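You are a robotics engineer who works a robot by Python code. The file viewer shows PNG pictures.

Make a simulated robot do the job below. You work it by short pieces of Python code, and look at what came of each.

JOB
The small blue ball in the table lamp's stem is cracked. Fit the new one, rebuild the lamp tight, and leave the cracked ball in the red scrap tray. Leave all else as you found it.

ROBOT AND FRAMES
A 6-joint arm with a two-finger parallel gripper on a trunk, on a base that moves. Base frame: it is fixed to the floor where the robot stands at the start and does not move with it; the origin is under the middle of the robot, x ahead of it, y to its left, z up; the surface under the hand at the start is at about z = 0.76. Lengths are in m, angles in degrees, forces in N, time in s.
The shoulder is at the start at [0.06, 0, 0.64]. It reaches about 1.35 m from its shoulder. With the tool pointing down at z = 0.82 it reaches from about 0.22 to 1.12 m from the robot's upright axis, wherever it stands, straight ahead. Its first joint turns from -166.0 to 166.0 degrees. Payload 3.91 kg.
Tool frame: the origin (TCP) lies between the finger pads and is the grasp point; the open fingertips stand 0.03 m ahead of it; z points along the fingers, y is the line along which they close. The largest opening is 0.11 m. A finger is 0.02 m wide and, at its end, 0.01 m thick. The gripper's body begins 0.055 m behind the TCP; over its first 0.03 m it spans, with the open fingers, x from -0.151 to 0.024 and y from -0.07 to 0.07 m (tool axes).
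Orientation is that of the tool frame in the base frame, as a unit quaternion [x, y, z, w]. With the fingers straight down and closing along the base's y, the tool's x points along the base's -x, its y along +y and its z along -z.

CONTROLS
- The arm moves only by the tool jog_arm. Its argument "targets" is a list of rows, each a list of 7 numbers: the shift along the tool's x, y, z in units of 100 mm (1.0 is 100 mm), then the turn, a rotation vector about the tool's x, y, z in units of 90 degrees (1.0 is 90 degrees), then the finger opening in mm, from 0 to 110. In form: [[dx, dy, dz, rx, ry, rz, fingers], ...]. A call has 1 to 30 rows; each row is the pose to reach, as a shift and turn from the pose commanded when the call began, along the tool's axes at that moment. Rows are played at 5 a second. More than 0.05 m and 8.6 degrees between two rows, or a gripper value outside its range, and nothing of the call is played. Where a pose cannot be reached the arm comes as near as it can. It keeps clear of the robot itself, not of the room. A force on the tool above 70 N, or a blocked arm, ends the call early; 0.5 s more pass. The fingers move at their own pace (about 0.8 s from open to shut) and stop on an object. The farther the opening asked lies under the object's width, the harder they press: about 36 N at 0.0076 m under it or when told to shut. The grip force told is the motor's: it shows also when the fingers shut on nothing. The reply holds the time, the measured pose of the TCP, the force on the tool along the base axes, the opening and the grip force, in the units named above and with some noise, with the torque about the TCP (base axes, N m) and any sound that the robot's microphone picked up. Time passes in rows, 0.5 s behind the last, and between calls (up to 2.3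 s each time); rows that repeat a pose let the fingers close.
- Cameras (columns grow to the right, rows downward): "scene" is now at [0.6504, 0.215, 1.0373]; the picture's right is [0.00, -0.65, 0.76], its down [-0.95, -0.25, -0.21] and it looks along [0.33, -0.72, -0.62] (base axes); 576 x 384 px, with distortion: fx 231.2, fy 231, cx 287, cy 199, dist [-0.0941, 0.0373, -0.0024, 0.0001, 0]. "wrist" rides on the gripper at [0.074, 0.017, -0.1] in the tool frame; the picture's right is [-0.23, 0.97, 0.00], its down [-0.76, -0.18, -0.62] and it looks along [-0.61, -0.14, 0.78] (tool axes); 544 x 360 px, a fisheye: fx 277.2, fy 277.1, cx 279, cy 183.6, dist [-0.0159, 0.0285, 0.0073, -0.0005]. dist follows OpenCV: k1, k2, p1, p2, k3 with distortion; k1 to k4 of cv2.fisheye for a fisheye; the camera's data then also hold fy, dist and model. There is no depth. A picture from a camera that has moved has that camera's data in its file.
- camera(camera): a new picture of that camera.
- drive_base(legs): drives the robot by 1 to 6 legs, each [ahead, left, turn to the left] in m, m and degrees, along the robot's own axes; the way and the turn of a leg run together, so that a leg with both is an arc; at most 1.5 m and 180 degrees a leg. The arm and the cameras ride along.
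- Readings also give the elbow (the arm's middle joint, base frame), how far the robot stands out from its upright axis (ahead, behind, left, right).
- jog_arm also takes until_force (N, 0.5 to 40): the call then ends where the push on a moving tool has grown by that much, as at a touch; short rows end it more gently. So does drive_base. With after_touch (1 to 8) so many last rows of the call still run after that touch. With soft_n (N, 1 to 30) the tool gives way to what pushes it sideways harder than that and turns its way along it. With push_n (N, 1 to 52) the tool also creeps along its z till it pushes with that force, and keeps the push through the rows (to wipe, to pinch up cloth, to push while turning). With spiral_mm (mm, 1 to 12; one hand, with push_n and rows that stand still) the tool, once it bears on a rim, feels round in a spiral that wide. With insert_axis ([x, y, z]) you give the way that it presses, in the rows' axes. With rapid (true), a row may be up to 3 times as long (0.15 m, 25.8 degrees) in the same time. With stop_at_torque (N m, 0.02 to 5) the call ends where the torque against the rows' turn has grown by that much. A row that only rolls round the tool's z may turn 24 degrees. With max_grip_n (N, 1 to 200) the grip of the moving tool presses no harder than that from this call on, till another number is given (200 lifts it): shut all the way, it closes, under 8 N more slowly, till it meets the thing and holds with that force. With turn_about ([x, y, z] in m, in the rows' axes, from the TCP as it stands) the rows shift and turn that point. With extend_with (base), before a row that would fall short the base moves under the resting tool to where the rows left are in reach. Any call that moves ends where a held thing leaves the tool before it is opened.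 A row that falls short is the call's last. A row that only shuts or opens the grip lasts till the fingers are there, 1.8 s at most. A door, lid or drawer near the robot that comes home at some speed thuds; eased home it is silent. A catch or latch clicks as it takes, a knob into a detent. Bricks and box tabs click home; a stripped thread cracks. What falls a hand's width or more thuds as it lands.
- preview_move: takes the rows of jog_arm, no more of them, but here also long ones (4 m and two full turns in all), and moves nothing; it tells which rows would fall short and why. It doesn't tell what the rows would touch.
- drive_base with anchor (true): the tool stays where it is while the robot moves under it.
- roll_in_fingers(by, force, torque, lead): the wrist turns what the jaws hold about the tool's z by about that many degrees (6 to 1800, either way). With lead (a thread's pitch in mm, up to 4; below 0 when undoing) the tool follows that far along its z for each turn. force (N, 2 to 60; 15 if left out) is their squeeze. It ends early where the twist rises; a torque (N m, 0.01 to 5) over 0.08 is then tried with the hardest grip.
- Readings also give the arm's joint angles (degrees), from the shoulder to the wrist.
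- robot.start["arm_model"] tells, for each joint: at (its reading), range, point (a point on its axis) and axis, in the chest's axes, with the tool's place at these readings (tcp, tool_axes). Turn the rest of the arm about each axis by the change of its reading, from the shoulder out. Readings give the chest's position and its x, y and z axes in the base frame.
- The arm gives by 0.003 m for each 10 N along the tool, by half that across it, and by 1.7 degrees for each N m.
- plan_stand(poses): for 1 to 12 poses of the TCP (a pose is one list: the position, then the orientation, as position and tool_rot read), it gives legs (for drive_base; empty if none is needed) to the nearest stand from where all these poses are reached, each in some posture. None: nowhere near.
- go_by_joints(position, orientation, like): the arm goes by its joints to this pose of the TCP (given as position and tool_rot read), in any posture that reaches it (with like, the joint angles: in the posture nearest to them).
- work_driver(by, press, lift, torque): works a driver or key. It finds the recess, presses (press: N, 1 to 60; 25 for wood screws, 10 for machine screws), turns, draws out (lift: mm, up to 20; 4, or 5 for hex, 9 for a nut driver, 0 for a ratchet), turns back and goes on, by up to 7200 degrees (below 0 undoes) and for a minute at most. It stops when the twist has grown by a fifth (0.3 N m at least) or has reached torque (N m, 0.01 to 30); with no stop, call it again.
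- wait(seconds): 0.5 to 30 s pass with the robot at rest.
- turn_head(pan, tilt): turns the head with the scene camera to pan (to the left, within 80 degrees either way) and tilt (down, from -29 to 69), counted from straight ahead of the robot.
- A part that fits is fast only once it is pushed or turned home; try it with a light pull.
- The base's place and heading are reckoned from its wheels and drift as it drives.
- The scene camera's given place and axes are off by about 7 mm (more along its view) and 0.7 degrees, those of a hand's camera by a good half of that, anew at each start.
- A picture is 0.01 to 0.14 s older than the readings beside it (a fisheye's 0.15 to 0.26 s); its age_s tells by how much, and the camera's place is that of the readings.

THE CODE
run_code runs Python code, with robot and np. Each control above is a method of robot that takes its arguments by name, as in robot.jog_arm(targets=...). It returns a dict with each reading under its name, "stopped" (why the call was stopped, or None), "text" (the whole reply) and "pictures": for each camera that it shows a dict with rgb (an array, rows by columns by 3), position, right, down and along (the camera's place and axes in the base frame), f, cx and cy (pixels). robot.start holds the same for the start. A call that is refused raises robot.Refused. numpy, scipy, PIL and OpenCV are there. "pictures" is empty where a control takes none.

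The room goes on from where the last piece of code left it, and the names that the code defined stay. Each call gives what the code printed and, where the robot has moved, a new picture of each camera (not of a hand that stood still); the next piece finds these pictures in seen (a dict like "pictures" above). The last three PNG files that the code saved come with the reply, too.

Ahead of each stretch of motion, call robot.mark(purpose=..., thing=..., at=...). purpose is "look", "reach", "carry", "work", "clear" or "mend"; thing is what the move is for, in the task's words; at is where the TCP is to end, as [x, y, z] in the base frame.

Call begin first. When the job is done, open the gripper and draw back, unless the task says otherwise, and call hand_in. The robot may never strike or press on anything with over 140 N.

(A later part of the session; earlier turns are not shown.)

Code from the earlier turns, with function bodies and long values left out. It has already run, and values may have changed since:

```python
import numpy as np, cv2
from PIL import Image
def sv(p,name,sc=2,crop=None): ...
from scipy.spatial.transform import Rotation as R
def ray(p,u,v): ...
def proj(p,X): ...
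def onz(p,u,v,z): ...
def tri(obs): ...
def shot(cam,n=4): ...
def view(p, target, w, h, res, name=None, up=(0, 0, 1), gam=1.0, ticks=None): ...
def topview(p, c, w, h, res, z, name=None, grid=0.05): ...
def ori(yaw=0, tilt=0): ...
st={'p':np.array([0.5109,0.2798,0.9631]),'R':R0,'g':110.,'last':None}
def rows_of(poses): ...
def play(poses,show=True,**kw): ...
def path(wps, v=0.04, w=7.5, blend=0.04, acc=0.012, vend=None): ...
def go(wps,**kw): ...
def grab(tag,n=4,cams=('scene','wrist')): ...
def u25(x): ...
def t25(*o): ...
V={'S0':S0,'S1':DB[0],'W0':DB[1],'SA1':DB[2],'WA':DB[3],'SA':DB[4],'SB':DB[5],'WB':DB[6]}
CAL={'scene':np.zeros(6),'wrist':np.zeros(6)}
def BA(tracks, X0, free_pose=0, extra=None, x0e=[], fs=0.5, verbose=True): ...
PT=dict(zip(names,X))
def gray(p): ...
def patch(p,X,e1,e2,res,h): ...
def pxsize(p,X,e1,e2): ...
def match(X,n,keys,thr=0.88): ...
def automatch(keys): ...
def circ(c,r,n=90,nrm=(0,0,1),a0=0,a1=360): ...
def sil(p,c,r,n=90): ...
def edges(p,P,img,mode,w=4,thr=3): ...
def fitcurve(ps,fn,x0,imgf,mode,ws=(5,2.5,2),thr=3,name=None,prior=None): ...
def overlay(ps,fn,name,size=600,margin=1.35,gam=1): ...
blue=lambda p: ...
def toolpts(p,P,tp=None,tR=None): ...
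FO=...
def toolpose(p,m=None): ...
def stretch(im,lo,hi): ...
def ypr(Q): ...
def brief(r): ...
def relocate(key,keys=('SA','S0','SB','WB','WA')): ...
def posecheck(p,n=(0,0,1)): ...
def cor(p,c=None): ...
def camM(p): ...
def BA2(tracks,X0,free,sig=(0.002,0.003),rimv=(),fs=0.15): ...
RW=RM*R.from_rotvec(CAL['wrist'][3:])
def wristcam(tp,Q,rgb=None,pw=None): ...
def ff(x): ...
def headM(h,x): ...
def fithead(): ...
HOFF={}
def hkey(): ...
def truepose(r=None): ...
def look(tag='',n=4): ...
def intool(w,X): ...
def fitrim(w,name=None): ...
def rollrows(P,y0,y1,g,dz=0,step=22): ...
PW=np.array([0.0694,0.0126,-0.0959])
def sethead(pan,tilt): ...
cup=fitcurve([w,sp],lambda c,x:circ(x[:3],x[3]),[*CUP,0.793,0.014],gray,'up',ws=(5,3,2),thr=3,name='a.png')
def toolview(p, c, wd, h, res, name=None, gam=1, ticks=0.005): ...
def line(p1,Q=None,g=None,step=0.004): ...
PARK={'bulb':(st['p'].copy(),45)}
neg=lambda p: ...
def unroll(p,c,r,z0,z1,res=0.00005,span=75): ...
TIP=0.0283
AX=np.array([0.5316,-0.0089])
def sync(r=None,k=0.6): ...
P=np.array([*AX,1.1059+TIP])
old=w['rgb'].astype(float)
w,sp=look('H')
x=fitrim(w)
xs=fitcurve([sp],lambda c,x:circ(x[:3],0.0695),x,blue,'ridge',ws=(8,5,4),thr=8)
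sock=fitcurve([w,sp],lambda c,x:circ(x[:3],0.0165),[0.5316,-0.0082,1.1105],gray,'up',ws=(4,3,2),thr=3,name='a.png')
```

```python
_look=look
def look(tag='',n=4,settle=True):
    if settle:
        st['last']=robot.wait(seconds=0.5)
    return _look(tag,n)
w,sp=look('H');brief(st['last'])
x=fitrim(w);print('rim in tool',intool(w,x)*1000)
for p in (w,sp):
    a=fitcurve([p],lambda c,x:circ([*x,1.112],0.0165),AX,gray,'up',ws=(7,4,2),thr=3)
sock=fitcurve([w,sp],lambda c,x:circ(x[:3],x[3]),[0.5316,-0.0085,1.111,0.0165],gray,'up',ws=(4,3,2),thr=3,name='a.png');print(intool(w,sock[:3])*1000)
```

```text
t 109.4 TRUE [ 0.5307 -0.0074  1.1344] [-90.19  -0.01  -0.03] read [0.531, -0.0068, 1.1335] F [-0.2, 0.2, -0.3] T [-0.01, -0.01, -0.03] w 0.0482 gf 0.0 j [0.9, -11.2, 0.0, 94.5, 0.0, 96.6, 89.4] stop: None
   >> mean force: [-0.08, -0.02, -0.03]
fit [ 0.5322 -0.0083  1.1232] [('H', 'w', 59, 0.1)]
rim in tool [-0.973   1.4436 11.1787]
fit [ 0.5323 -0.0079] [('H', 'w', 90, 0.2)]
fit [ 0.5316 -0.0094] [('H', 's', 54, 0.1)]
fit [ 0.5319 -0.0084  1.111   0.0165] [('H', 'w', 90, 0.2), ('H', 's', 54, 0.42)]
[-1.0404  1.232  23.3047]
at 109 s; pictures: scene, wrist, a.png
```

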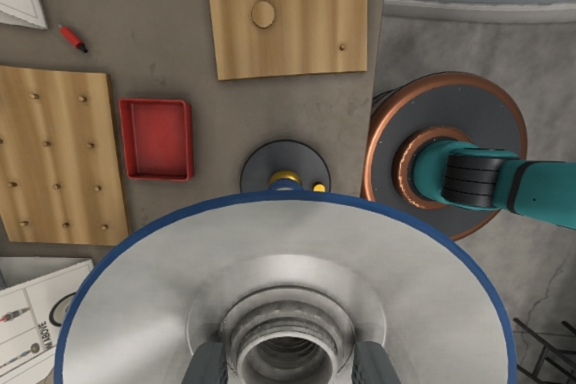

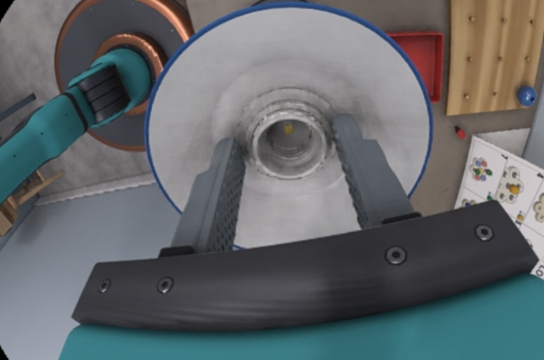

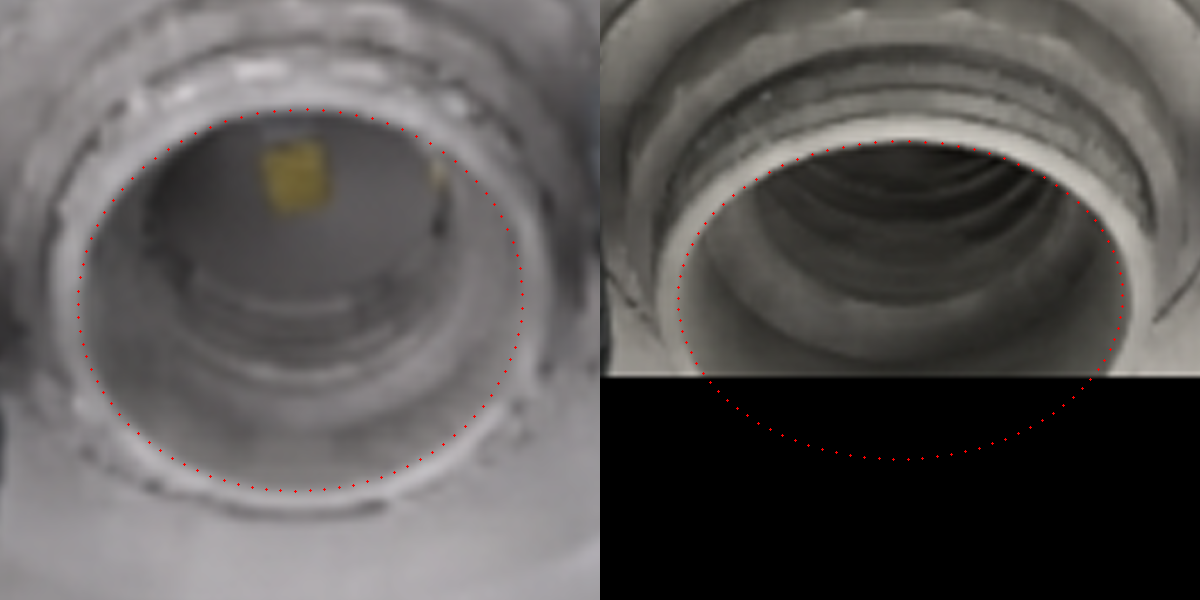

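```python
keys=['S0','S1','SA1','SA','SB','SC','SD','SE','SF2','SH','WF2','WH']
T,X0=automatch(keys);print(len(T))
def BA3(tracks,X0,circles,fs=0.15):
    views=sorted({k for t in tracks for k in t}|{k for c in circles for k in c[0]}); n=len(tracks)
    idx={k:np.array([i for i,t in enumerate(tracks) if k in t],int) for k in views}
    uv={k:np.array([t[k] for t in tracks if k in t]).reshape(-1,2) for k in views}
    g=12+4*len(circles)+6
    def cams(x):
        C={}
        for k in views:
            if V[k]['cam']=='scene': C[k]=cor(V[k],x[:6])
            else:
                p=V[k];q=dict(p);q['position']=p['tp']+p['tR'].apply(PW+x[6:9]);q['right'],q['down'],q['along']=(p['tR']*RW*R.from_rotvec(x[9:12])).as_matrix().T;C[k]=q
        return C
    E=[]
    for ks,x0,imgf,mode,thr in circles:
        e={}
        for k in ks:
            xx=fitcurve([V[k]],lambda c,x:circ([*x,x0[2]],x0[3]),x0[:2],imgf,mode,ws=(5,3.5,3),thr=thr)
            e[k]=edges(V[k],circ([*xx,x0[2]],x0[3]),imgf(V[k]),mode,3,thr)
        E.append(e)
    tipo=[((240.0,166.4),(363.7,341.6)),((341.65,147.2),(215.5,342.1))]
    def f(x):
        X=x[g:].reshape(-1,3);C=cams(x)
        res=[(proj(C[k],X[idx[k]])-uv[k]).ravel() for k in views if len(idx[k])]
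        for i,e in enumerate(E):
            c=x[12+4*i:16+4*i]
            for k,ee in e.items(): res.append(0.5*np.sum((proj(C[k],circ(c[:3],c[3]))[ee[:,0].astype(int)]-ee[:,1:3])*ee[:,3:],1))
        for i,(a,b) in enumerate(tipo):
            Xt=toolpts(V['WH'],x[g-6+3*i:g-3+3*i]);res+= [0.5*(proj(C['WH'],Xt)[0]-a),0.5*(proj(C['SH'],Xt)[0]-b)]
        res.append((x[:12]-np.r_[CAL['scene'],np.zeros(6)])/np.array([.002]*3+[.003]*3+[.002]*3+[.003]*3)*0.1)
        return np.concatenate(res)
    x=np.r_[CAL['scene'],np.zeros(6),np.concatenate([c[1] for c in circles]),[-.009,-.028,.028,-.009,.028,.028],np.ravel(X0)]
    rowpt=np.concatenate([np.repeat(idx[k],2) for k in views]);m0=len(rowpt)
    for it in range(12):
        r0=f(x);J=np.zeros((len(r0),len(x)))
        for j in range(g):
            d=np.zeros(len(x));d[j]=1e-6;J[:,j]=(f(x+d)-r0)/1e-6
        for a in range(3):
            d=np.zeros(len(x));d[g+a::3]=1e-6;J[np.arange(m0),g+3*rowpt+a]=((f(x+d)-r0)/1e-6)[:m0]
        wt=1/(1+(r0/fs)**2);wt[-12:]=1
        A=J.T@(J*wt[:,None])+np.eye(len(x))*1.0;x-=np.linalg.solve(A,J.T@(wt*r0))
    r0=f(x);o=0
    for k in views:
        e=r0[o:o+2*len(idx[k])].reshape(-1,2);o+=2*len(idx[k])
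        if len(e): print(k,len(e),'med',np.median(np.linalg.norm(e,axis=1)).round(2),np.median(e,0).round(2))
    print('scene',x[:3]*1000,np.degrees(x[3:6]),'dPW',x[6:9]*1000,np.degrees(x[9:12]),'\n',x[12:g-6].reshape(-1,4),'tips',x[g-6:g],r0[-20:-12]*2)
    return x,x[g:].reshape(-1,3)
circles=[(('WF2','SF2'),cup,gray,'up',3),(('WH','SH'),np.array([*AX,1.1115,0.0165]),gray,'up',3),(('WH','SH','SA','SB','SA1'),np.array([0.532,-0.0084,1.1228,0.0695]),blue,'ridge',8)]
x3,X3=BA3(T,X0,circles)
```

```text
446
fit [ 0.6036 -0.4477] [('F2', 'w', 89, 0.2)]
fit [ 0.6036 -0.4477] [('F2', 's', 90, 0.09)]
fit [ 0.5322 -0.0082] [('H', 'w', 90, 0.1)]
fit [ 0.5316 -0.0089] [('H', 's', 54, 0.1)]
fit [ 0.5321 -0.0083] [('H', 'w', 59, 0.2)]
fit [ 0.5323 -0.0077] [('H', 's', 0, None)]
fit [ 0.5319 -0.0078] [('A2', 's', 66, 0.2)]
fit [ 0.5319 -0.0083] [('B', 's', 29, 0.01)]
fit [ 0.5319 -0.0077] [('A', 's', 41, 0.19)]
S0 116 med 0.06 [0.   0.02]
S1 10 med 0.2 [-0.  0.]
SA 298 med 0.07 [0.01 0.  ]
SA1 38 med 0.07 [-0.02  0.04]
SB 58 med 0.08 [ 0.03 -0.  ]
SC 63 med 0.06 [-0.03 -0.01]
SD 281 med 0.06 [ 0. -0.]
SE 162 med 0.05 [0. 0.]
SF2 13 med 0.05 [0. 0.]
SH 104 med 0.07 [-0.01  0.  ]
WF2 11 med 0.04 [ 0.01 -0.01]
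WH 103 med 0.08 [-0.   -0.01]
scene [-1.6489  3.1118 -9.4527] [ 0.1023  0.5141 -0.1598] dPW [ 0.1882 -0.2603  0.228 ] [ 0.0791 -0.08   -0.0215] 
 [[ 0.6034 -0.4481  0.7928  0.0135]
 [ 0.5317 -0.0081  1.1106  0.0166]
 [ 0.5317 -0.0081  1.1226  0.0696]] tips [-0.0084 -0.0284  0.0289 -0.0088  0.0277  0.0286] [-0.3661  0.0746 -0.128  -0.0065  0.046   0.0021  0.0313  0.0022]
at 109 s; pictures: none, as the robot has not moved
```

```python
CAL['scene']=x3[:6].copy();PW=PW+x3[6:9]+np.array([0,0.0003,0]);RW=RW*R.from_rotvec(x3[9:12]);HOFF[(0,15)]=HOFF[(0,15)]+np.array([0,-0.0003,0])
TIP=0.0287;X_all,T_all=X3,T
wc=wristcam(np.zeros(3),R.identity())
for k,uv in FO.items():
    print([onz(wc,u25(u),u25(v),TIP)[:2].round(4) for u,v in uv])
w,sp=look('H',settle=False)
AX=np.array([0.5317,-0.0081])
Image.fromarray(np.hstack([unroll(sp,AX,r_,1.095,1.116) for r_ in(0.019,0.022)])).save('a.png')
sync();print(st['p'])
P=np.array([*AX,1.1047+TIP])
robot.mark(purpose="work",thing="socket with shade",at=list(P))
r=play([(P,ori(-90),46),(P,ori(-90),44)]+[(P,ori(-90),0)]*5,max_grip_n=200)
```

```text
[array([ 0.0104, -0.0552]), array([-0.0086, -0.0554]), array([0.0102, 0.0558]), array([-0.009 ,  0.0559])]
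[array([ 0.0106, -0.0431]), array([-0.0088, -0.0432]), array([0.0101, 0.0433]), array([-0.0089,  0.0433])]
[ 0.5304 -0.0074  1.1344]
t 111.3 TRUE [ 0.5319 -0.0082  1.1341] [-89.82   0.01   0.08] read [0.5326, -0.0081, 1.1331] F [-0.3, 1.0, -0.1] T [0.0, 0.03, -0.01] w 0.036 gf 36.2 j [1.0, -11.1, 0.0, 94.4, 0.0, 96.4, 88.9] stop: None
   >> mean force: [-0.28, -0.04, 0.19]
at 111 s; pictures: scene, wrist, a.png
```

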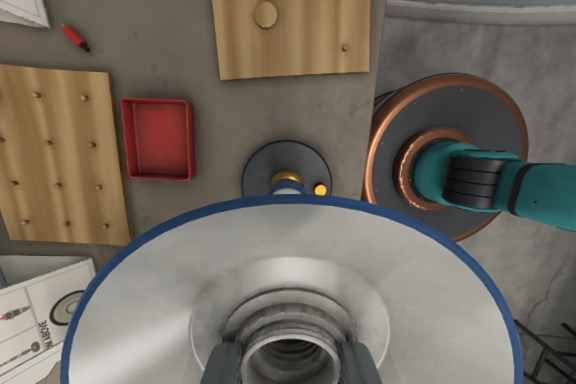

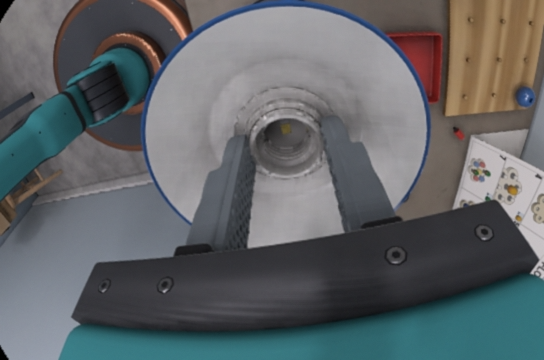

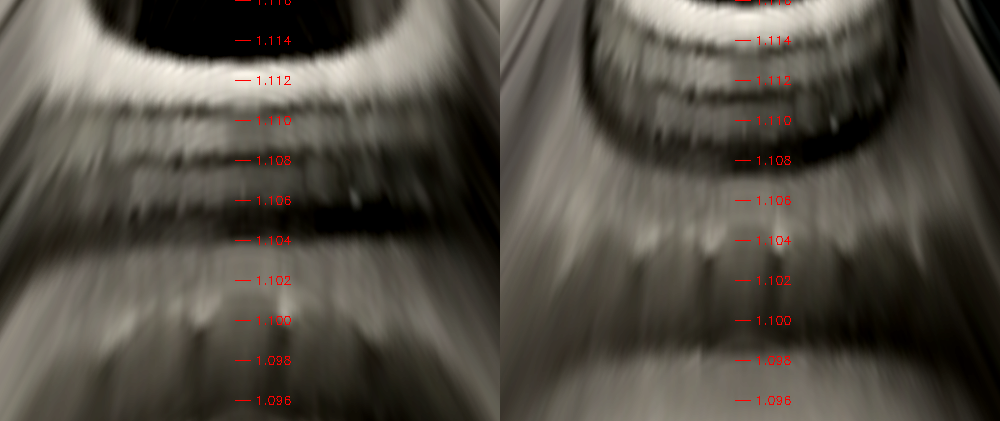

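```python
w0,s0=look('I',settle=False)
r=play([(P,ori(a),0) for a in(-88.5,-87,-85.5,-85,-85,-85,-85)],stop_at_torque=0.8)
w,sp=look('I2',settle=False)
def btn(sp):
    q=proj(cor(sp),PT['btn'])[0];im=sp['rgb'].astype(float);yel=(im[...,0]+im[...,1])/2-im[...,2]
    x0,y0=int(q[0]),int(q[1])
    if not(12<x0<564 and 12<y0<372): return None
    a=yel[y0-11:y0+12,x0-11:x0+12];m=(a>0.6*a.max())*a;yy,xx=np.mgrid[y0-11:y0+12,x0-11:x0+12]
    Xb=onz(cor(sp),(xx*m).sum()/m.sum(),(yy*m).sum()/m.sum(),PT['btn'][2]);return Xb,round(float(a.max()))
print(btn(s0),btn(sp))
Image.fromarray(np.hstack([topview(p,AX,0.05,0.05,0.0001,1.083,grid=0) for p in(w0,w)])).save('a.png')
```

```text
t 112.8 TRUE [ 0.5318 -0.0083  1.1341] [-85.14   0.01   0.17] read [0.5325, -0.0081, 1.1332] F [-0.9, 1.3, -0.2] T [0.03, 0.02, -0.11] w 0.036 gf 35.5 j [1.0, -11.1, 0.0, 94.5, 0.0, 96.4, 84.2] stop: None
   >> mean force: [-0.95, 0.43, -0.2]
(array([ 0.4759, -0.0076,  0.7995]), 150) (array([ 0.4759, -0.0095,  0.7995]), 150)
at 113 s; pictures: scene, wrist, a.png
```

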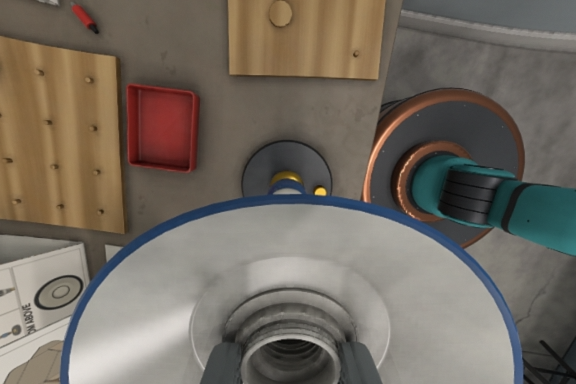

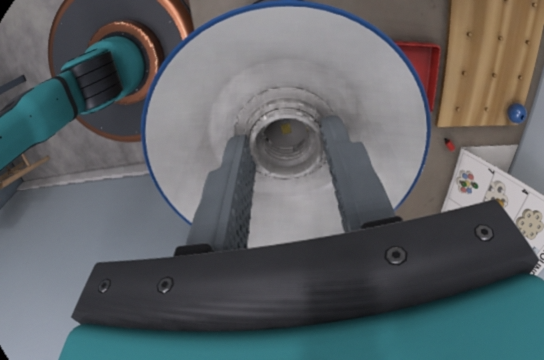

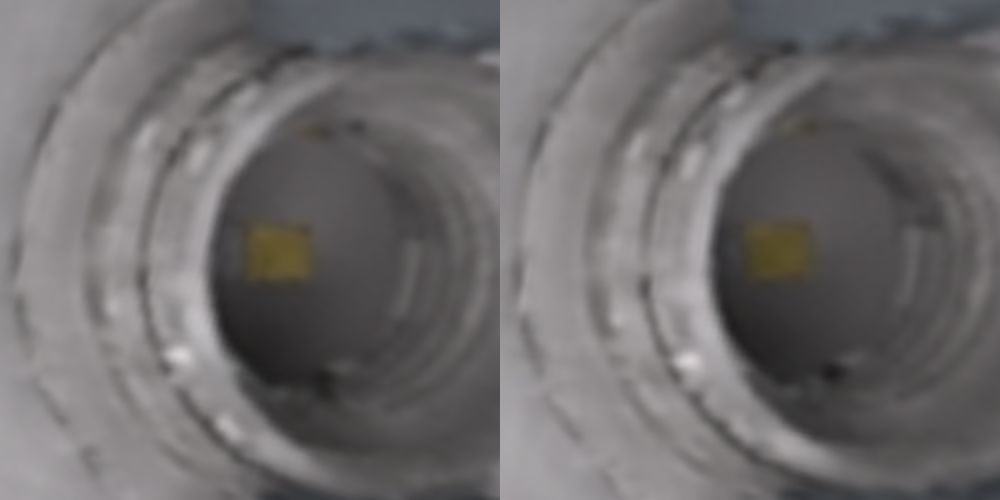

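```python
r=play([(P,ori(a),0) for a in(-81,-77,-73,-73,-73)],stop_at_torque=0.8)
w,sp2=look('I3',settle=False)
Image.fromarray(np.hstack([topview(cor(p),AX,0.2,0.2,0.0004,0.7995,grid=0.02) for p in(s0,sp,sp2)])).save('a.png')
```

```text
t 113.9 TRUE [ 0.5321 -0.0083  1.1341] [-73.07   0.04  -0.12] read [0.5327, -0.008, 1.1332] F [-0.5, -0.2, 0.5] T [-0.01, 0.05, -0.1] w 0.036 gf 35.3 j [1.0, -11.0, 0.0, 94.3, 0.0, 96.6, 72.1] stop: None
   >> mean force: [-0.97, 0.46, 0.4]
at 114 s; pictures: scene, wrist, a.png
```

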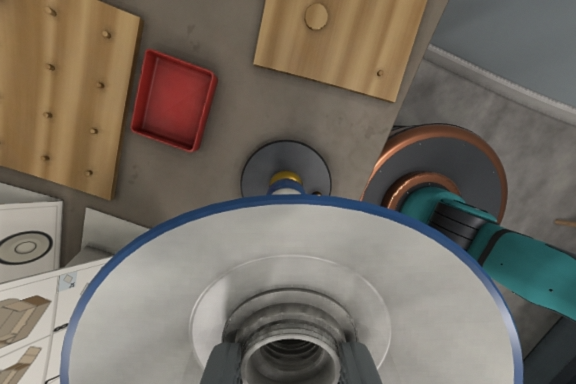

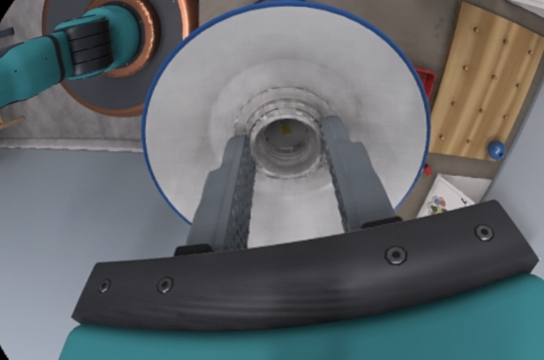

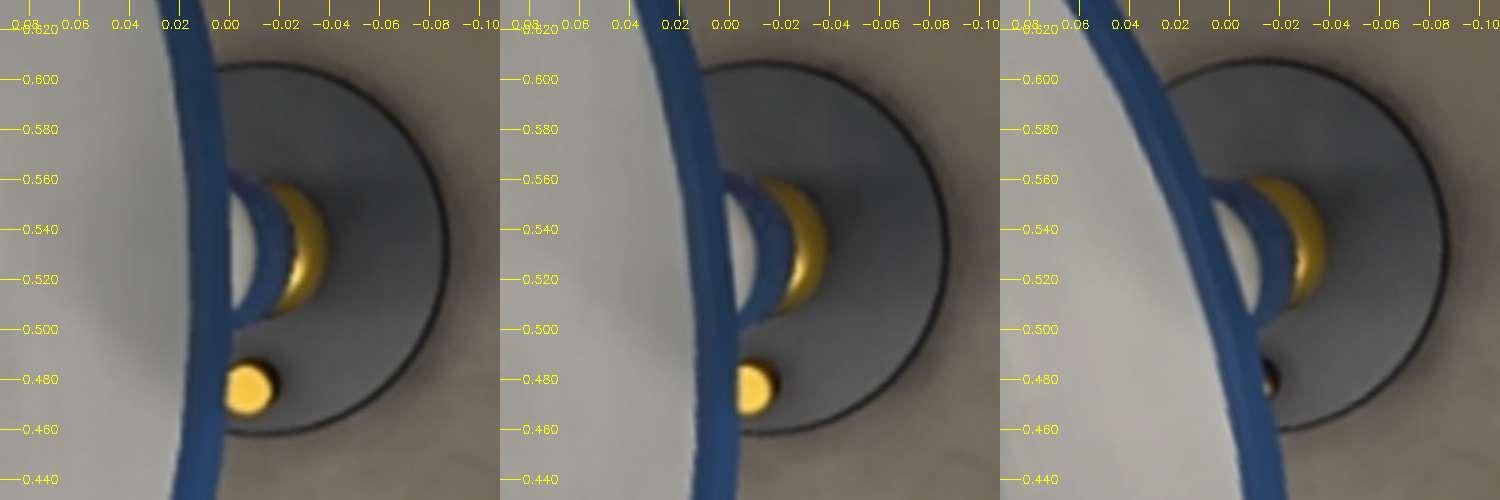

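```python
robot.mark(purpose="work",thing="socket with shade",at=[*AX,1.142])
r=robot.roll_in_fingers(by=-960,force=30,torque=0.3,lead=-1.0); brief(r); sync(); st['last']=r
w,sp=look('J',settle=False);x=fitrim(w);print('rim in tool',intool(w,x)*1000,btn(sp))
```

```text
t 175.9 TRUE [ 0.5328 -0.0076  1.1367] [146.39   0.01  -0.73] read [0.5325, -0.009, 1.1362] F [-0.6, -0.1, -0.4] T [-0.01, -0.03, 0.0] w 0.0554 gf 0.1 j [1.2, -11.1, 0.0, 94.1, 0.6, 96.5, -147.6] stop: None
   >> mean force: [0.0, 0.25, 0.13]
   >> fingers rolled: -940.0
   >> strokes: 6
fit [ 0.5332 -0.008   1.1245] [('J', 'w', 49, 0.2)]
rim in tool [ 0.5687  0.3054 12.229 ] (array([ 0.4756, -0.0065,  0.7995]), 118)
at 176 s; pictures: scene, wrist
```

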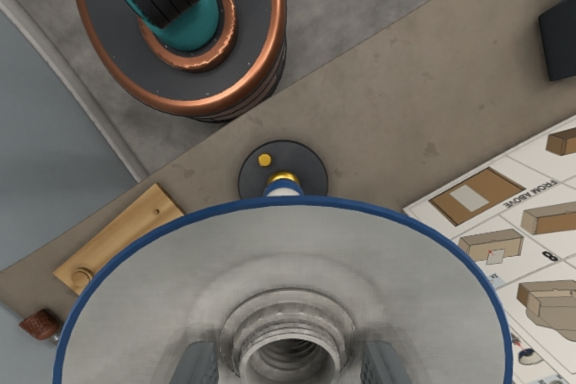

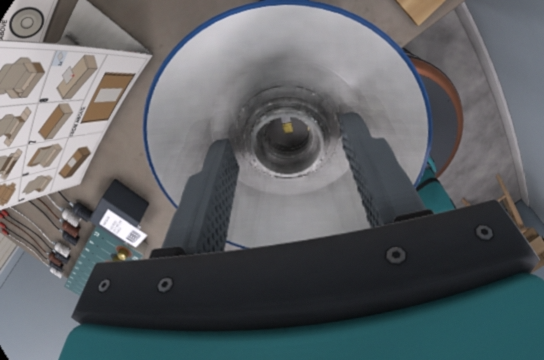

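```python
def fitsock(w,sp,x0,name=None): return fitcurve([w,sp],lambda c,x:circ(x[:3],0.0166),x0,gray,'up',ws=(5,3,2),thr=3,name=name)
wI,sI=V['WI3'],V['SI3']
a=fitsock(wI,sI,[*AX,1.1106]);print(intool(wI,a))
b=fitsock(w,sp,[0.533,-0.008,1.113],'a.png');print(intool(w,b))
def fitrim5(ps,x0,name=None):
    x=fitcurve(ps,lambda c,x:circ(x[:3],0.0696,nrm=(x[3],x[4],1)),[*x0[:3],0,0],blue,'ridge',ws=(9,6,6),thr=8,name=name);print('tilt deg',np.degrees(x[3:]));return x
fitrim5([wI,sI],[*AX,1.123]);fitrim5([w,sp],[*AX,1.125]);
```

```text
fit [ 0.5319 -0.0081  1.1106] [('I3', 'w', 78, 0.19), ('I3', 's', 50, 0.1)]
[ 0.0001 -0.      0.0235]
fit [ 0.5334 -0.0076  1.1127] [('J', 'w', 85, 0.22), ('J', 's', 53, 0.19)]
[0.0005 0.     0.024 ]
fit [ 0.5318 -0.0081  1.1227  0.0025  0.0048] [('I3', 'w', 56, 0.18), ('I3', 's', 38, 1.32)]
tilt deg [0.1445 0.2761]
fit [ 0.533  -0.0075  1.1252  0.0046  0.0143] [('J', 'w', 50, 0.43), ('J', 's', 39, 0.32)]
tilt deg [0.2652 0.8176]
at 176 s; pictures: a.png
```

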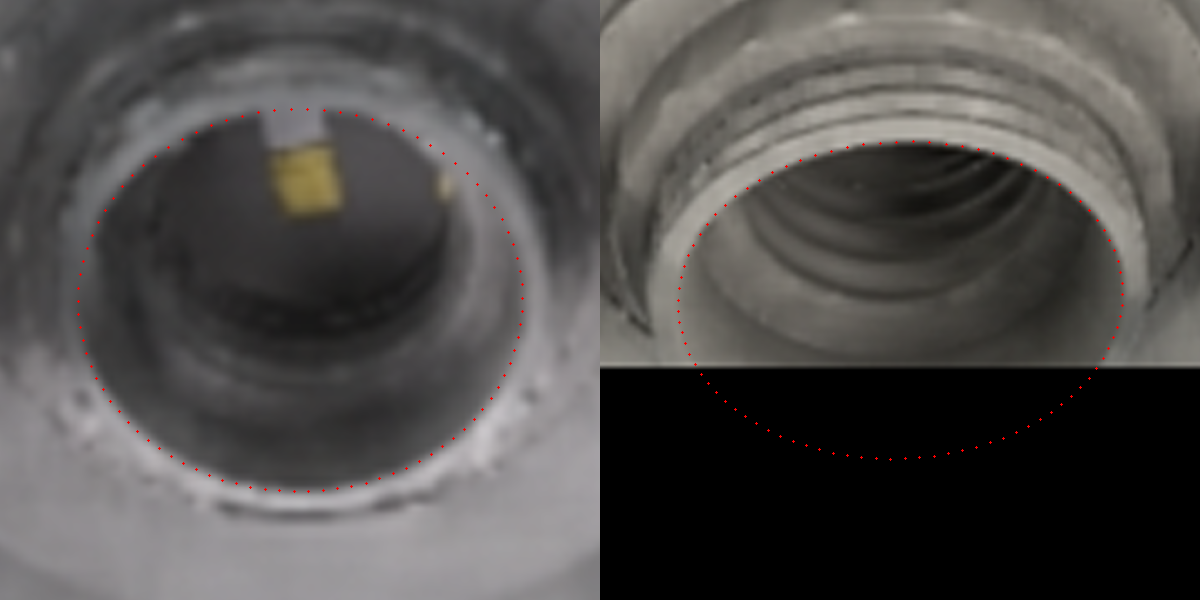

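```python
st['g']=55.;sync(k=0.5)
A2=np.array([0.5326,-0.0080]);zt=1.1127+0.0228
r=play(rollrows([*A2,zt],146,-90,48)+[(np.array([*A2,zt]),ori(-90),47)])
w,sp=look('K',settle=False);b=fitsock(w,sp,[0.533,-0.008,1.1127]);print(intool(w,b))
```

```text
t 179.1 TRUE [ 0.5318 -0.0094  1.1363] [-89.95   0.09   0.19] read [0.5329, -0.0084, 1.1339] F [-0.1, 0.0, 0.0] T [-0.02, -0.04, -0.06] w 0.0475 gf 0.2 j [1.1, -11.1, 0.0, 94.2, 0.1, 96.6, 88.8] stop: None
fit [ 0.5321 -0.0074  1.1129] [('K', 'w', 87, 0.31), ('K', 's', 48, 0.34)]
[0.002  0.0002 0.0234]
at 179 s; pictures: scene, wrist
```

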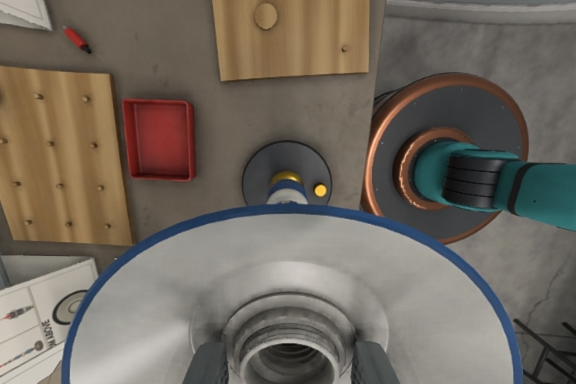

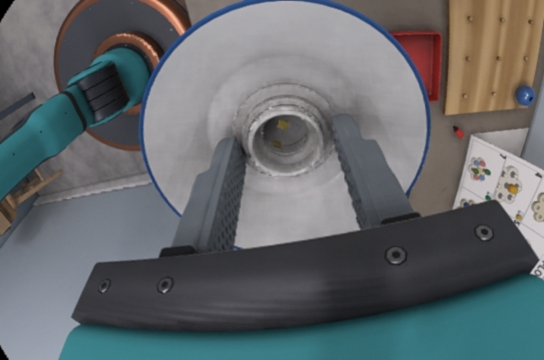

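```python
sync(k=0.5)
P=np.array([0.5321,-0.0078,1.1356])
r=play([(P,ori(-90),40)]+[(P,ori(-90),0)]*3,max_grip_n=30)
r=robot.roll_in_fingers(by=-1500,force=30,torque=0.3,lead=-1.0); brief(r); sync(); st['last']=r
w,sp=look('L');b=fitsock(w,sp,toolpts(w,[0,0,0.0235]),'a.png');print(intool(w,b),btn(sp));brief(st['last'])
```

```text
t 180.4 TRUE [ 0.532  -0.009   1.1359] [-89.96  -0.16  -0.35] read [0.5331, -0.0081, 1.1335] F [-0.7, -2.1, 2.7] T [-0.15, 0.05, -0.03] w 0.0368 gf 27.4 j [0.9, -10.9, 0.0, 94.0, -0.2, 97.0, 89.0] stop: None
   >> mean force: [-1.43, -1.91, 3.08]
t 228.4 TRUE [ 0.5317 -0.0086  1.1431] [150.09  -0.18  -0.69] read [0.5316, -0.009, 1.1416] F [0.4, 0.1, -1.0] T [-0.03, -0.02, 0.0] w 0.0369 gf 28.9 j [1.4, -11.0, 0.0, 93.4, 0.7, 97.4, -151.4] stop: it has come off its thread and is still held
   >> fingers rolled: -780.0
   >> strokes: 5
   >> stopped: it has come off its thread and is still held
fit [ 0.5325 -0.0084  1.1186] [('L', 'w', 71, 0.11), ('L', 's', 46, 0.15)]
[ 0.0006 -0.0001  0.0243] (array([ 0.4758, -0.0064,  0.7995]), 118)
t 228.9 TRUE [ 0.5318 -0.0085  1.1429] [150.09  -0.18  -0.69] read [0.5317, -0.0088, 1.1414] F [0.5, -0.3, -1.5] T [0.02, 0.01, 0.0] w 0.0369 gf 28.2 j [1.4, -11.0, 0.0, 93.4, 0.7, 97.3, -151.4] stop: None
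   >> mean force: [-0.67, 0.15, -1.19]
at 229 s; pictures: scene, wrist, a.png
```

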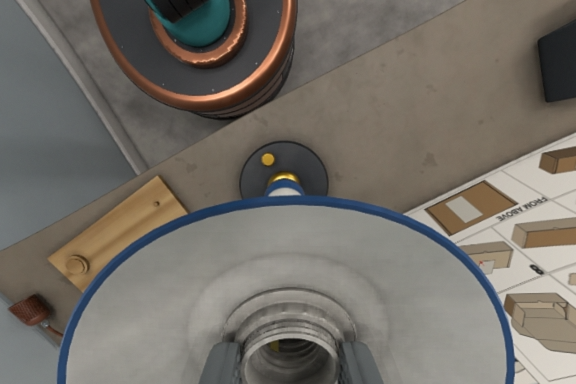

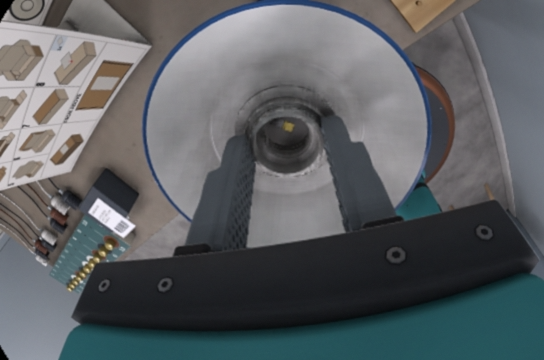

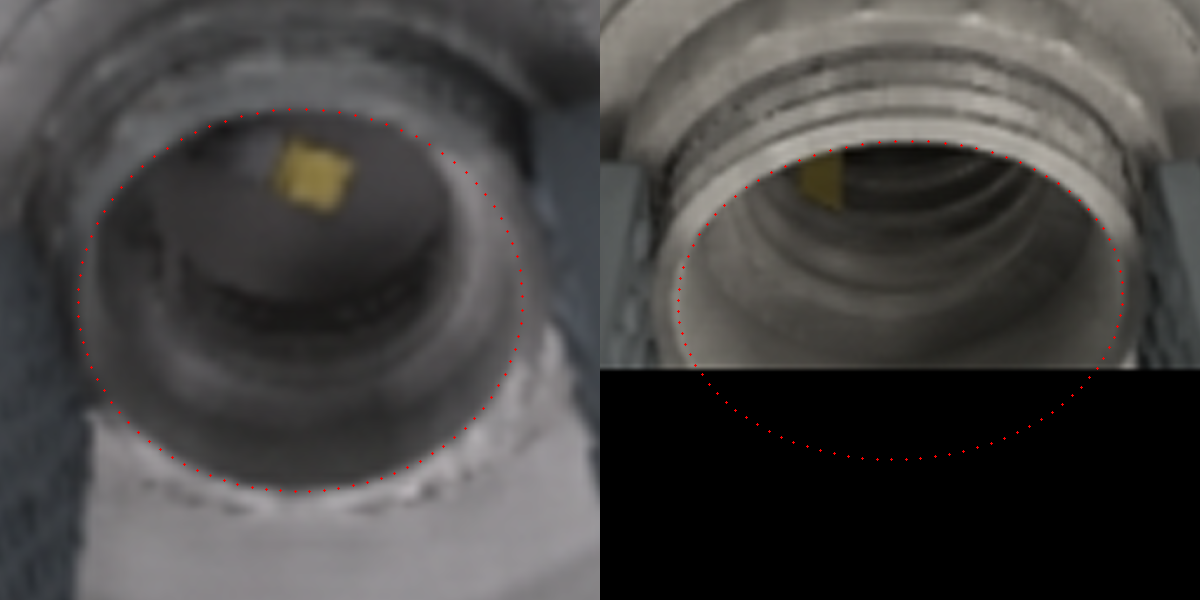

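```python
x=fitrim5([w,sp],[0.5325,-0.0084,1.131]);print(intool(w,x[:3]),w['tR'].inv().apply([x[3],x[4],1]))
PEG=np.array([0.443,-0.2305])
ks=['SB','SC','SH','SK','SJ','SL','WF2','WA']
ims=[stretch(view(cor(V[k]),[*PEG,0.776],0.04,0.04,0.0001,up=(0,0,0.98)),40,200) for k in ks]
for im in ims: cv2.circle(im,(200,200),2,(255,0,0),-1)
Image.fromarray(np.vstack([np.hstack(ims[:4]),np.hstack(ims[4:])])).save('a.png')
bz=[X[2] for X in X_all if 0.41<X[0]<0.65 and -0.5<X[1]<-0.19];print(np.round(sorted(bz),4))
bz=[X[2] for X in X_all if 0.84<X[0]<1.06 and -0.19<X[1]<0.1];print(np.round(sorted(bz),4))
bz=[X[2] for X in X_all if X[2]<0.766];print(np.median(bz),len(bz))
```

```text
fit [ 0.5321 -0.0084  1.1311 -0.0029  0.0056] [('L', 'w', 52, 0.41), ('L', 's', 39, 0.29)]
tilt deg [-0.1674  0.3207]
[ 0.0002 -0.      0.0118] [-0.0084 -0.0154 -0.9999]
[0.7676 0.769  0.7716 0.7721 0.7726 0.773  0.7732 0.7733 0.7738 0.774
 0.774  0.774  0.7741 0.7742 0.7747 0.7748 0.7749 0.7756 0.7756 0.7758
 0.7758 0.7759 0.7762 0.7763 0.7764 0.7767 0.7769 0.7773 0.7774 0.7776
 0.7816 0.7833 0.7839 0.786  0.786 ]
[0.767  0.7709 0.7711 0.7712 0.7714 0.7715 0.7716 0.7716 0.7716 0.7718
 0.7719 0.772  0.772  0.7721 0.7721 0.7721 0.7722 0.7722 0.7724 0.7724
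 0.7725 0.7725 0.7726 0.7727 0.7727 0.7727 0.7727 0.7727 0.7728 0.7728
 0.7728 0.7731 0.7732 0.7732 0.7732 0.7733 0.7734 0.7735 0.7736 0.7737
 0.7737 0.7737 0.7738 0.7738 0.7738 0.7739 0.774  0.774  0.7741 0.7743
 0.7744 0.7745 0.7746 0.7747 0.7752 0.7754 0.7757 0.7758 0.7759 0.776
 0.7763 0.7764 0.7765 0.7767 0.7768 0.7768 0.7769 0.7784 0.7793 0.7794
 0.7795 0.7813 0.7934 0.7951 0.7977 0.8041 0.8073]
0.7607777124591326 164
at 229 s; pictures: a.png
```

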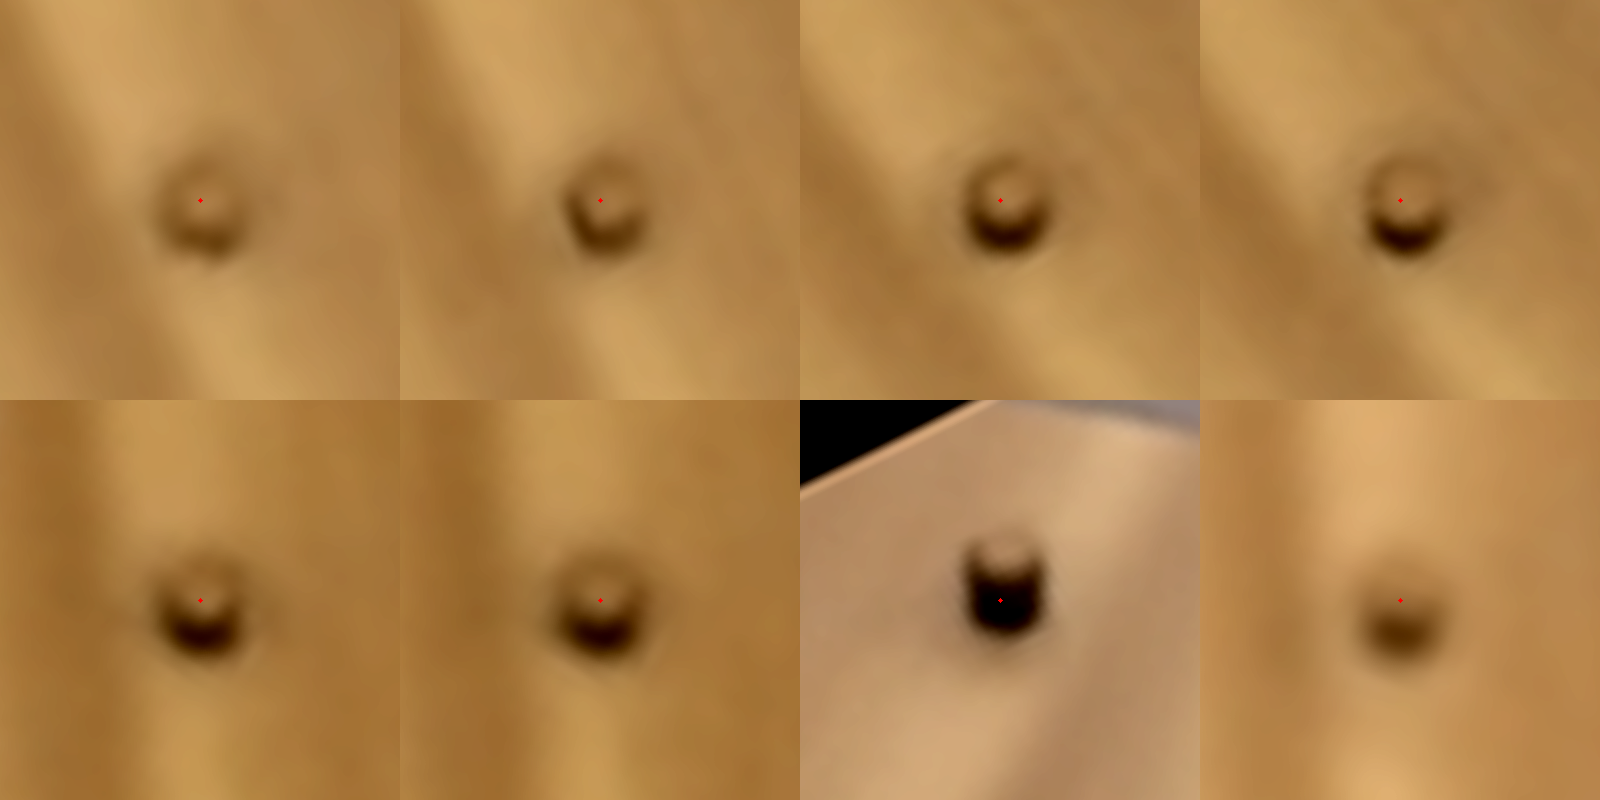

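```python
def vray(p,target,dr,dd):
    c=cor(p);target=np.array(target,float);a=target-c['position'];a/=np.linalg.norm(a);rt=np.cross(a,[0,0,1.]);rt/=np.linalg.norm(rt);dn=np.cross(a,rt)
    return (c,*proj(c,target+rt*dr/1000+dn*dd/1000)[0])
tg=[*PEG,0.776]
print(tri([vray(V[k],tg,*o) for k,o in dict(SH=(0.6,-1.2),SK=(0.6,-1.3),SJ=(0.1,-1.0),SL=(0.2,-1.0),SC=(0.6,-0.6),WF2=(0.4,-4.6)).items()]))
st['g']=0.;sync(k=0.5);p0=st['p'].copy();Q0=st['R']
robot.mark(purpose="carry",thing="socket with shade",at=[*PEG,0.857])
r=play([(p0+[0,0,dz],Q0,0) for dz in(0.001,0.003,0.006,0.011,0.016,0.016,0.016)],max_grip_n=200)
w,sp=look('M',settle=False);b=fitsock(w,sp,toolpts(w,[0,0,0.0243]));print(intool(w,b),btn(sp))
x=fitrim5([w,sp],toolpts(w,[0,0,0.012]));print(intool(w,x[:3]),w['tR'].inv().apply([x[3],x[4],1]))
```

```text
(array([ 0.4429, -0.2293,  0.7806]), [0.0003, 0.0004, 0.0006, 0.0005, 0.0004, 0.0003])
t 230.5 TRUE [ 0.5318 -0.0083  1.1592] [150.09  -0.24  -0.66] read [0.5319, -0.0094, 1.1591] F [0.8, -0.3, -1.3] T [-0.01, 0.0, 0.02] w 0.0367 gf 35.5 j [1.4, -10.6, 0.0, 91.3, 0.7, 99.1, -151.3] stop: None
   >> mean force: [-0.23, 0.43, -1.08]
fit [ 0.5324 -0.0082  1.135 ] [('M', 'w', 71, 0.11), ('M', 's', 45, 0.1)]
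[ 0.0006 -0.0001  0.0243] (array([ 0.4754, -0.0064,  0.7995]), 116)
fit [ 0.532  -0.0083  1.1474 -0.002   0.0036] [('M', 'w', 51, 0.39), ('M', 's', 39, 0.37)]
tilt deg [-0.1123  0.2088]
[0.0003 0.0001 0.0118] [-0.0077 -0.0136 -0.9999]
at 231 s; pictures: scene, wrist
```

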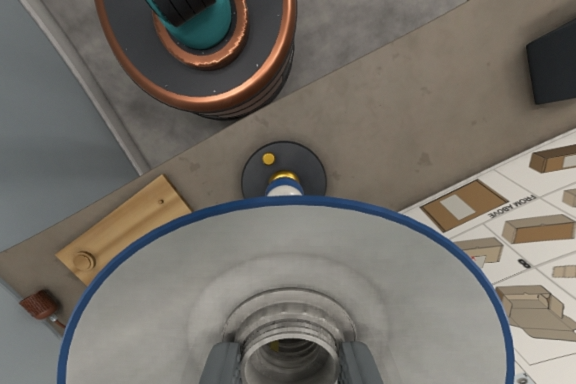

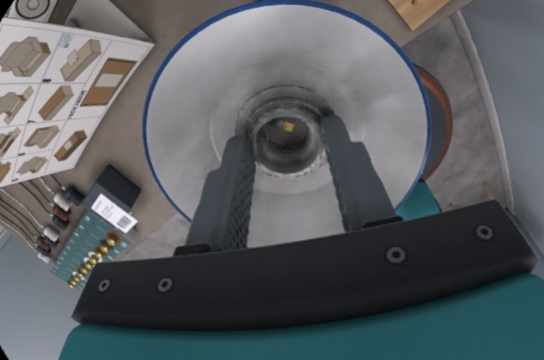

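```python
PEG=np.array([0.4429,-0.2293])
bot=np.array([0.0010,0.0005,0.0838])
def tcp_for(X,Q,off): return np.array(X,float)-Q.apply(off)
sync(k=0.5);Qp=ori(90)
Pp=tcp_for([*PEG,0.7728],Qp,bot);print(Pp)
r=go([([0.527,-0.03,1.175],ori(146),0),([0.475,-0.19,1.15],ori(110),0),(Pp+[0,0,0.15],Qp,0),(Pp+[0,0,0.03],Qp,0)],v=0.035,blend=0.06,acc=0.009)
w,sp=look('N');brief(st['last']);b=fitsock(w,sp,toolpts(w,[0,0,0.0243]));print(intool(w,b))
x=fitrim5([w,sp],toolpts(w,[0,0,0.012]));print(intool(w,x[:3]),w['tR'].inv().apply([x[3],x[4],1]))
print('bottom now',toolpts(w,bot))
```

```text
[ 0.4434 -0.2283  0.8566]
t 234.4 TRUE [ 0.4439 -0.2283  0.8867] [90.29 -0.16  0.09] read [0.4443, -0.2283, 0.8865] F [0.0, 0.1, -1.3] T [0.02, -0.03, -0.03] w 0.0367 gf 35.4 j [30.9, -12.9, 0.0, 122.0, 0.1, 71.0, -121.2] stop: None
t 234.9 TRUE [ 0.4439 -0.2283  0.8868] [90.29 -0.15  0.08] read [0.4443, -0.2283, 0.8866] F [0.9, -0.4, -1.5] T [-0.01, -0.03, -0.05] w 0.0367 gf 35.6 j [30.9, -12.9, 0.0, 122.0, 0.1, 71.0, -121.2] stop: None
   >> mean force: [0.03, 0.34, -1.2]
fit [ 0.4439 -0.2288  0.8626] [('N', 'w', 72, 0.26), ('N', 's', 42, 0.1)]
[0.0006 0.     0.0242]
fit [ 0.4438 -0.2284  0.8748  0.0155  0.0027] [('N', 'w', 56, 0.38), ('N', 's', 39, 0.39)]
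tilt deg [0.888  0.1547]
[0.0002 0.0002 0.012 ] [-0.0052 -0.0141 -1.    ]
bottom now [ 0.4433 -0.2291  0.803 ]
at 235 s; pictures: scene, wrist
```

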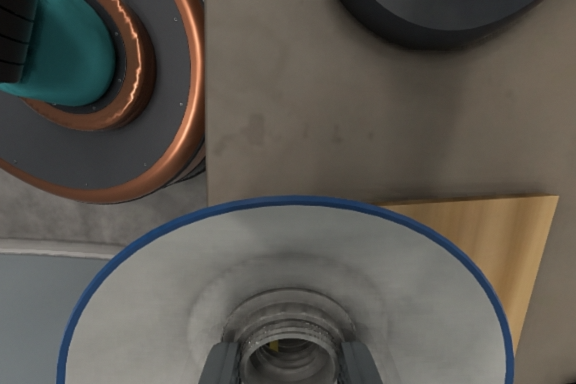

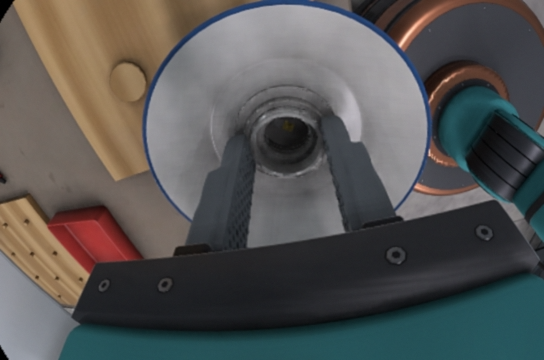

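```python
sync(k=0.5)
r=play([(np.array([Pp[0],Pp[1],z]),Qp,0) for z in [0.882,0.877,0.872]+list(np.arange(0.869,0.848,-0.002))],until_force=2)
w,sp=look('O');brief(st['last']);b=fitsock(w,sp,toolpts(w,[0,0,0.0243]));print(intool(w,b))
x=fitrim5([w,sp],toolpts(w,[0,0,0.012]));print(intool(w,x[:3]),w['tR'].inv().apply([x[3],x[4],1]))
```

```text
t 238.0 TRUE [ 0.4439 -0.2296  0.8556] [90.28 -0.05  0.01] read [0.4431, -0.229, 0.8557] F [-0.7, -0.4, 1.1] T [-0.05, -0.05, 0.0] w 0.0367 gf 35.9 j [31.0, -11.9, 0.0, 124.6, 0.0, 67.3, -121.3] stop: stopped in row 13: the force on the tool changed by as much as was asked; the commanded pose now lies on the row's line, as far along as the tool got
   >> stopped in row 13: the force on the tool changed by as much as was asked; the commanded pose now lies on the row's line, as far along as the tool got
t 238.5 TRUE [ 0.4438 -0.2298  0.8555] [89.83 -0.16  0.01] read [0.443, -0.2291, 0.8557] F [0.3, 0.5, 0.2] T [0.03, -0.07, 0.0] w 0.0367 gf 35.9 j [31.1, -11.9, 0.0, 124.6, 0.1, 67.4, -121.0] stop: None
   >> mean force: [0.37, 0.04, 0.33]
fit [ 0.4438 -0.2303  0.8313] [('O', 'w', 75, 0.22), ('O', 's', 42, 0.1)]
[0.0006 0.     0.0242]
fit [ 0.4436 -0.23    0.8435  0.0124  0.0026] [('O', 'w', 56, 0.4), ('O', 's', 39, 0.35)]
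tilt deg [0.7126 0.1518]
[0.0002 0.0002 0.012 ] [-0.0055 -0.0123 -1.    ]
at 238 s; pictures: scene, wrist
```

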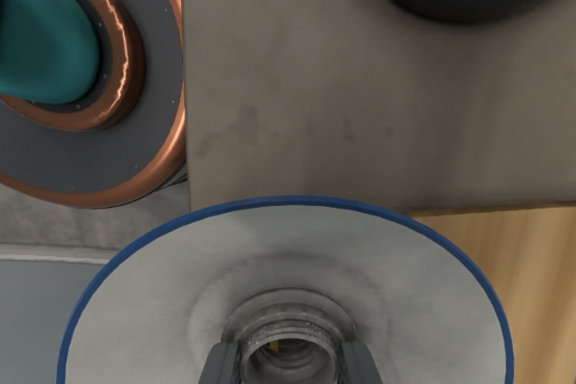

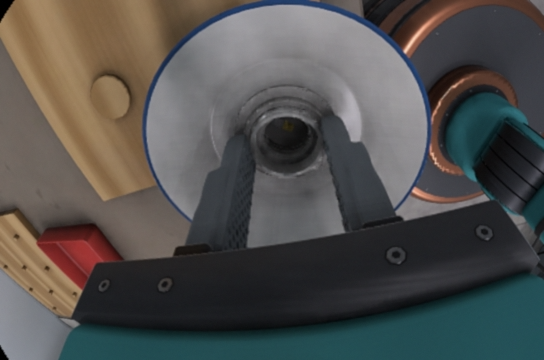

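```python
sync(k=0.5);p0=st['p'].copy();Q0=st['R']
robot.mark(purpose="clear",thing="socket with shade",at=list(p0+[0,0,0.05]))
r=play([(p0,Q0,40),(p0,Q0,44),(p0,Q0,46),(p0,Q0,46),(p0,Q0,46)])
w,sp=look('P',settle=False);b=fitsock(w,sp,toolpts(w,[0,0,0.0243]));print(intool(w,b))
x=fitrim5([w,sp],toolpts(w,[0,0,0.012]));PARK['socket']=(b.copy(),90)
```

```text
t 240.0 TRUE [ 0.444  -0.2298  0.8553] [89.78  0.09 -0.16] read [0.4431, -0.2293, 0.8555] F [-0.8, -0.4, -0.6] T [-0.01, -0.01, -0.02] w 0.0462 gf 0.0 j [31.0, -12.0, 0.0, 124.7, 0.0, 67.1, -120.8] stop: None
   >> mean force: [0.07, 0.05, -0.03]
fit [ 0.4427 -0.2301  0.8309] [('P', 'w', 90, 0.22), ('P', 's', 54, 0.36)]
[0.0003 0.0014 0.0244]
fit [ 0.4425 -0.2294  0.8435 -0.0024  0.0119] [('P', 'w', 55, 0.76), ('P', 's', 40, 0.36)]
tilt deg [-0.1363  0.6817]
at 240 s; pictures: scene, wrist
```

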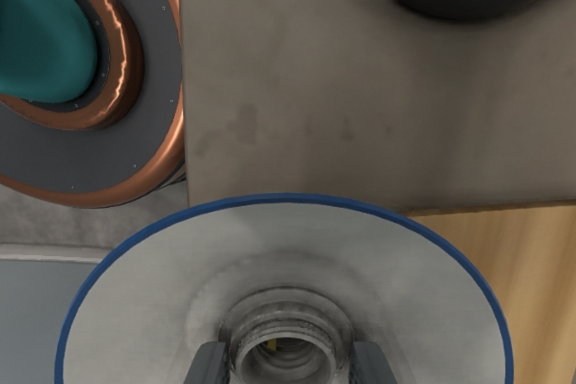

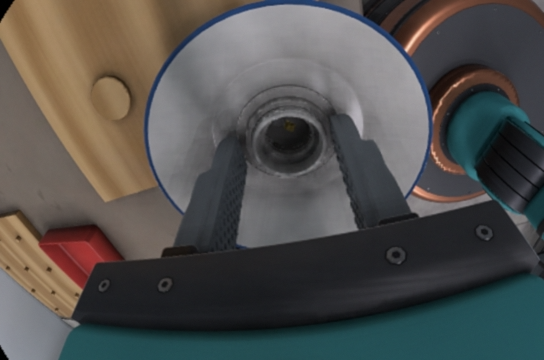

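```python
sync(k=0.5);p0=st['p'].copy()
robot.mark(purpose="reach",thing="knurled nut",at=[*AX,1.07])
r=go([(p0+[0,0,0.06],ori(90),46),([0.46,-0.21,1.07],ori(20),44),([0.515,-0.06,1.145],ori(-65),42),([*AX,1.135],ori(-88),40),([*AX,1.105],ori(-90),40)],blend=0.05)
w,sp=look('Q',6);brief(st['last']);print(btn(sp))
ims=[view(cor(p),[*AX,1.035],0.06,0.08,0.00008,up=(0,0,0.98),gam=0.8) for p in(w,sp)]
Image.fromarray(np.hstack(ims)).save('a.png')
```

```text
t 246.3 TRUE [ 0.5303 -0.0087  1.1048] [-89.91  -0.11  -0.12] read [0.5308, -0.0093, 1.104] F [-1.3, -0.1, 0.3] T [0.01, 0.03, 0.0] w 0.0413 gf 0.1 j [1.0, -11.7, 0.0, 98.0, -0.1, 93.6, 88.9] stop: None
t 246.8 TRUE [ 0.5302 -0.0087  1.1048] [-89.88  -0.11  -0.11] read [0.5308, -0.0093, 1.104] F [-0.5, 0.8, -0.1] T [0.02, -0.01, 0.0] w 0.0413 gf 0.0 j [1.0, -11.7, 0.0, 98.0, -0.1, 93.6, 88.9] stop: None
   >> mean force: [-0.12, 0.27, 0.09]
(array([ 0.4758, -0.0064,  0.7995]), 151)
at 247 s; pictures: scene, wrist, a.png
```

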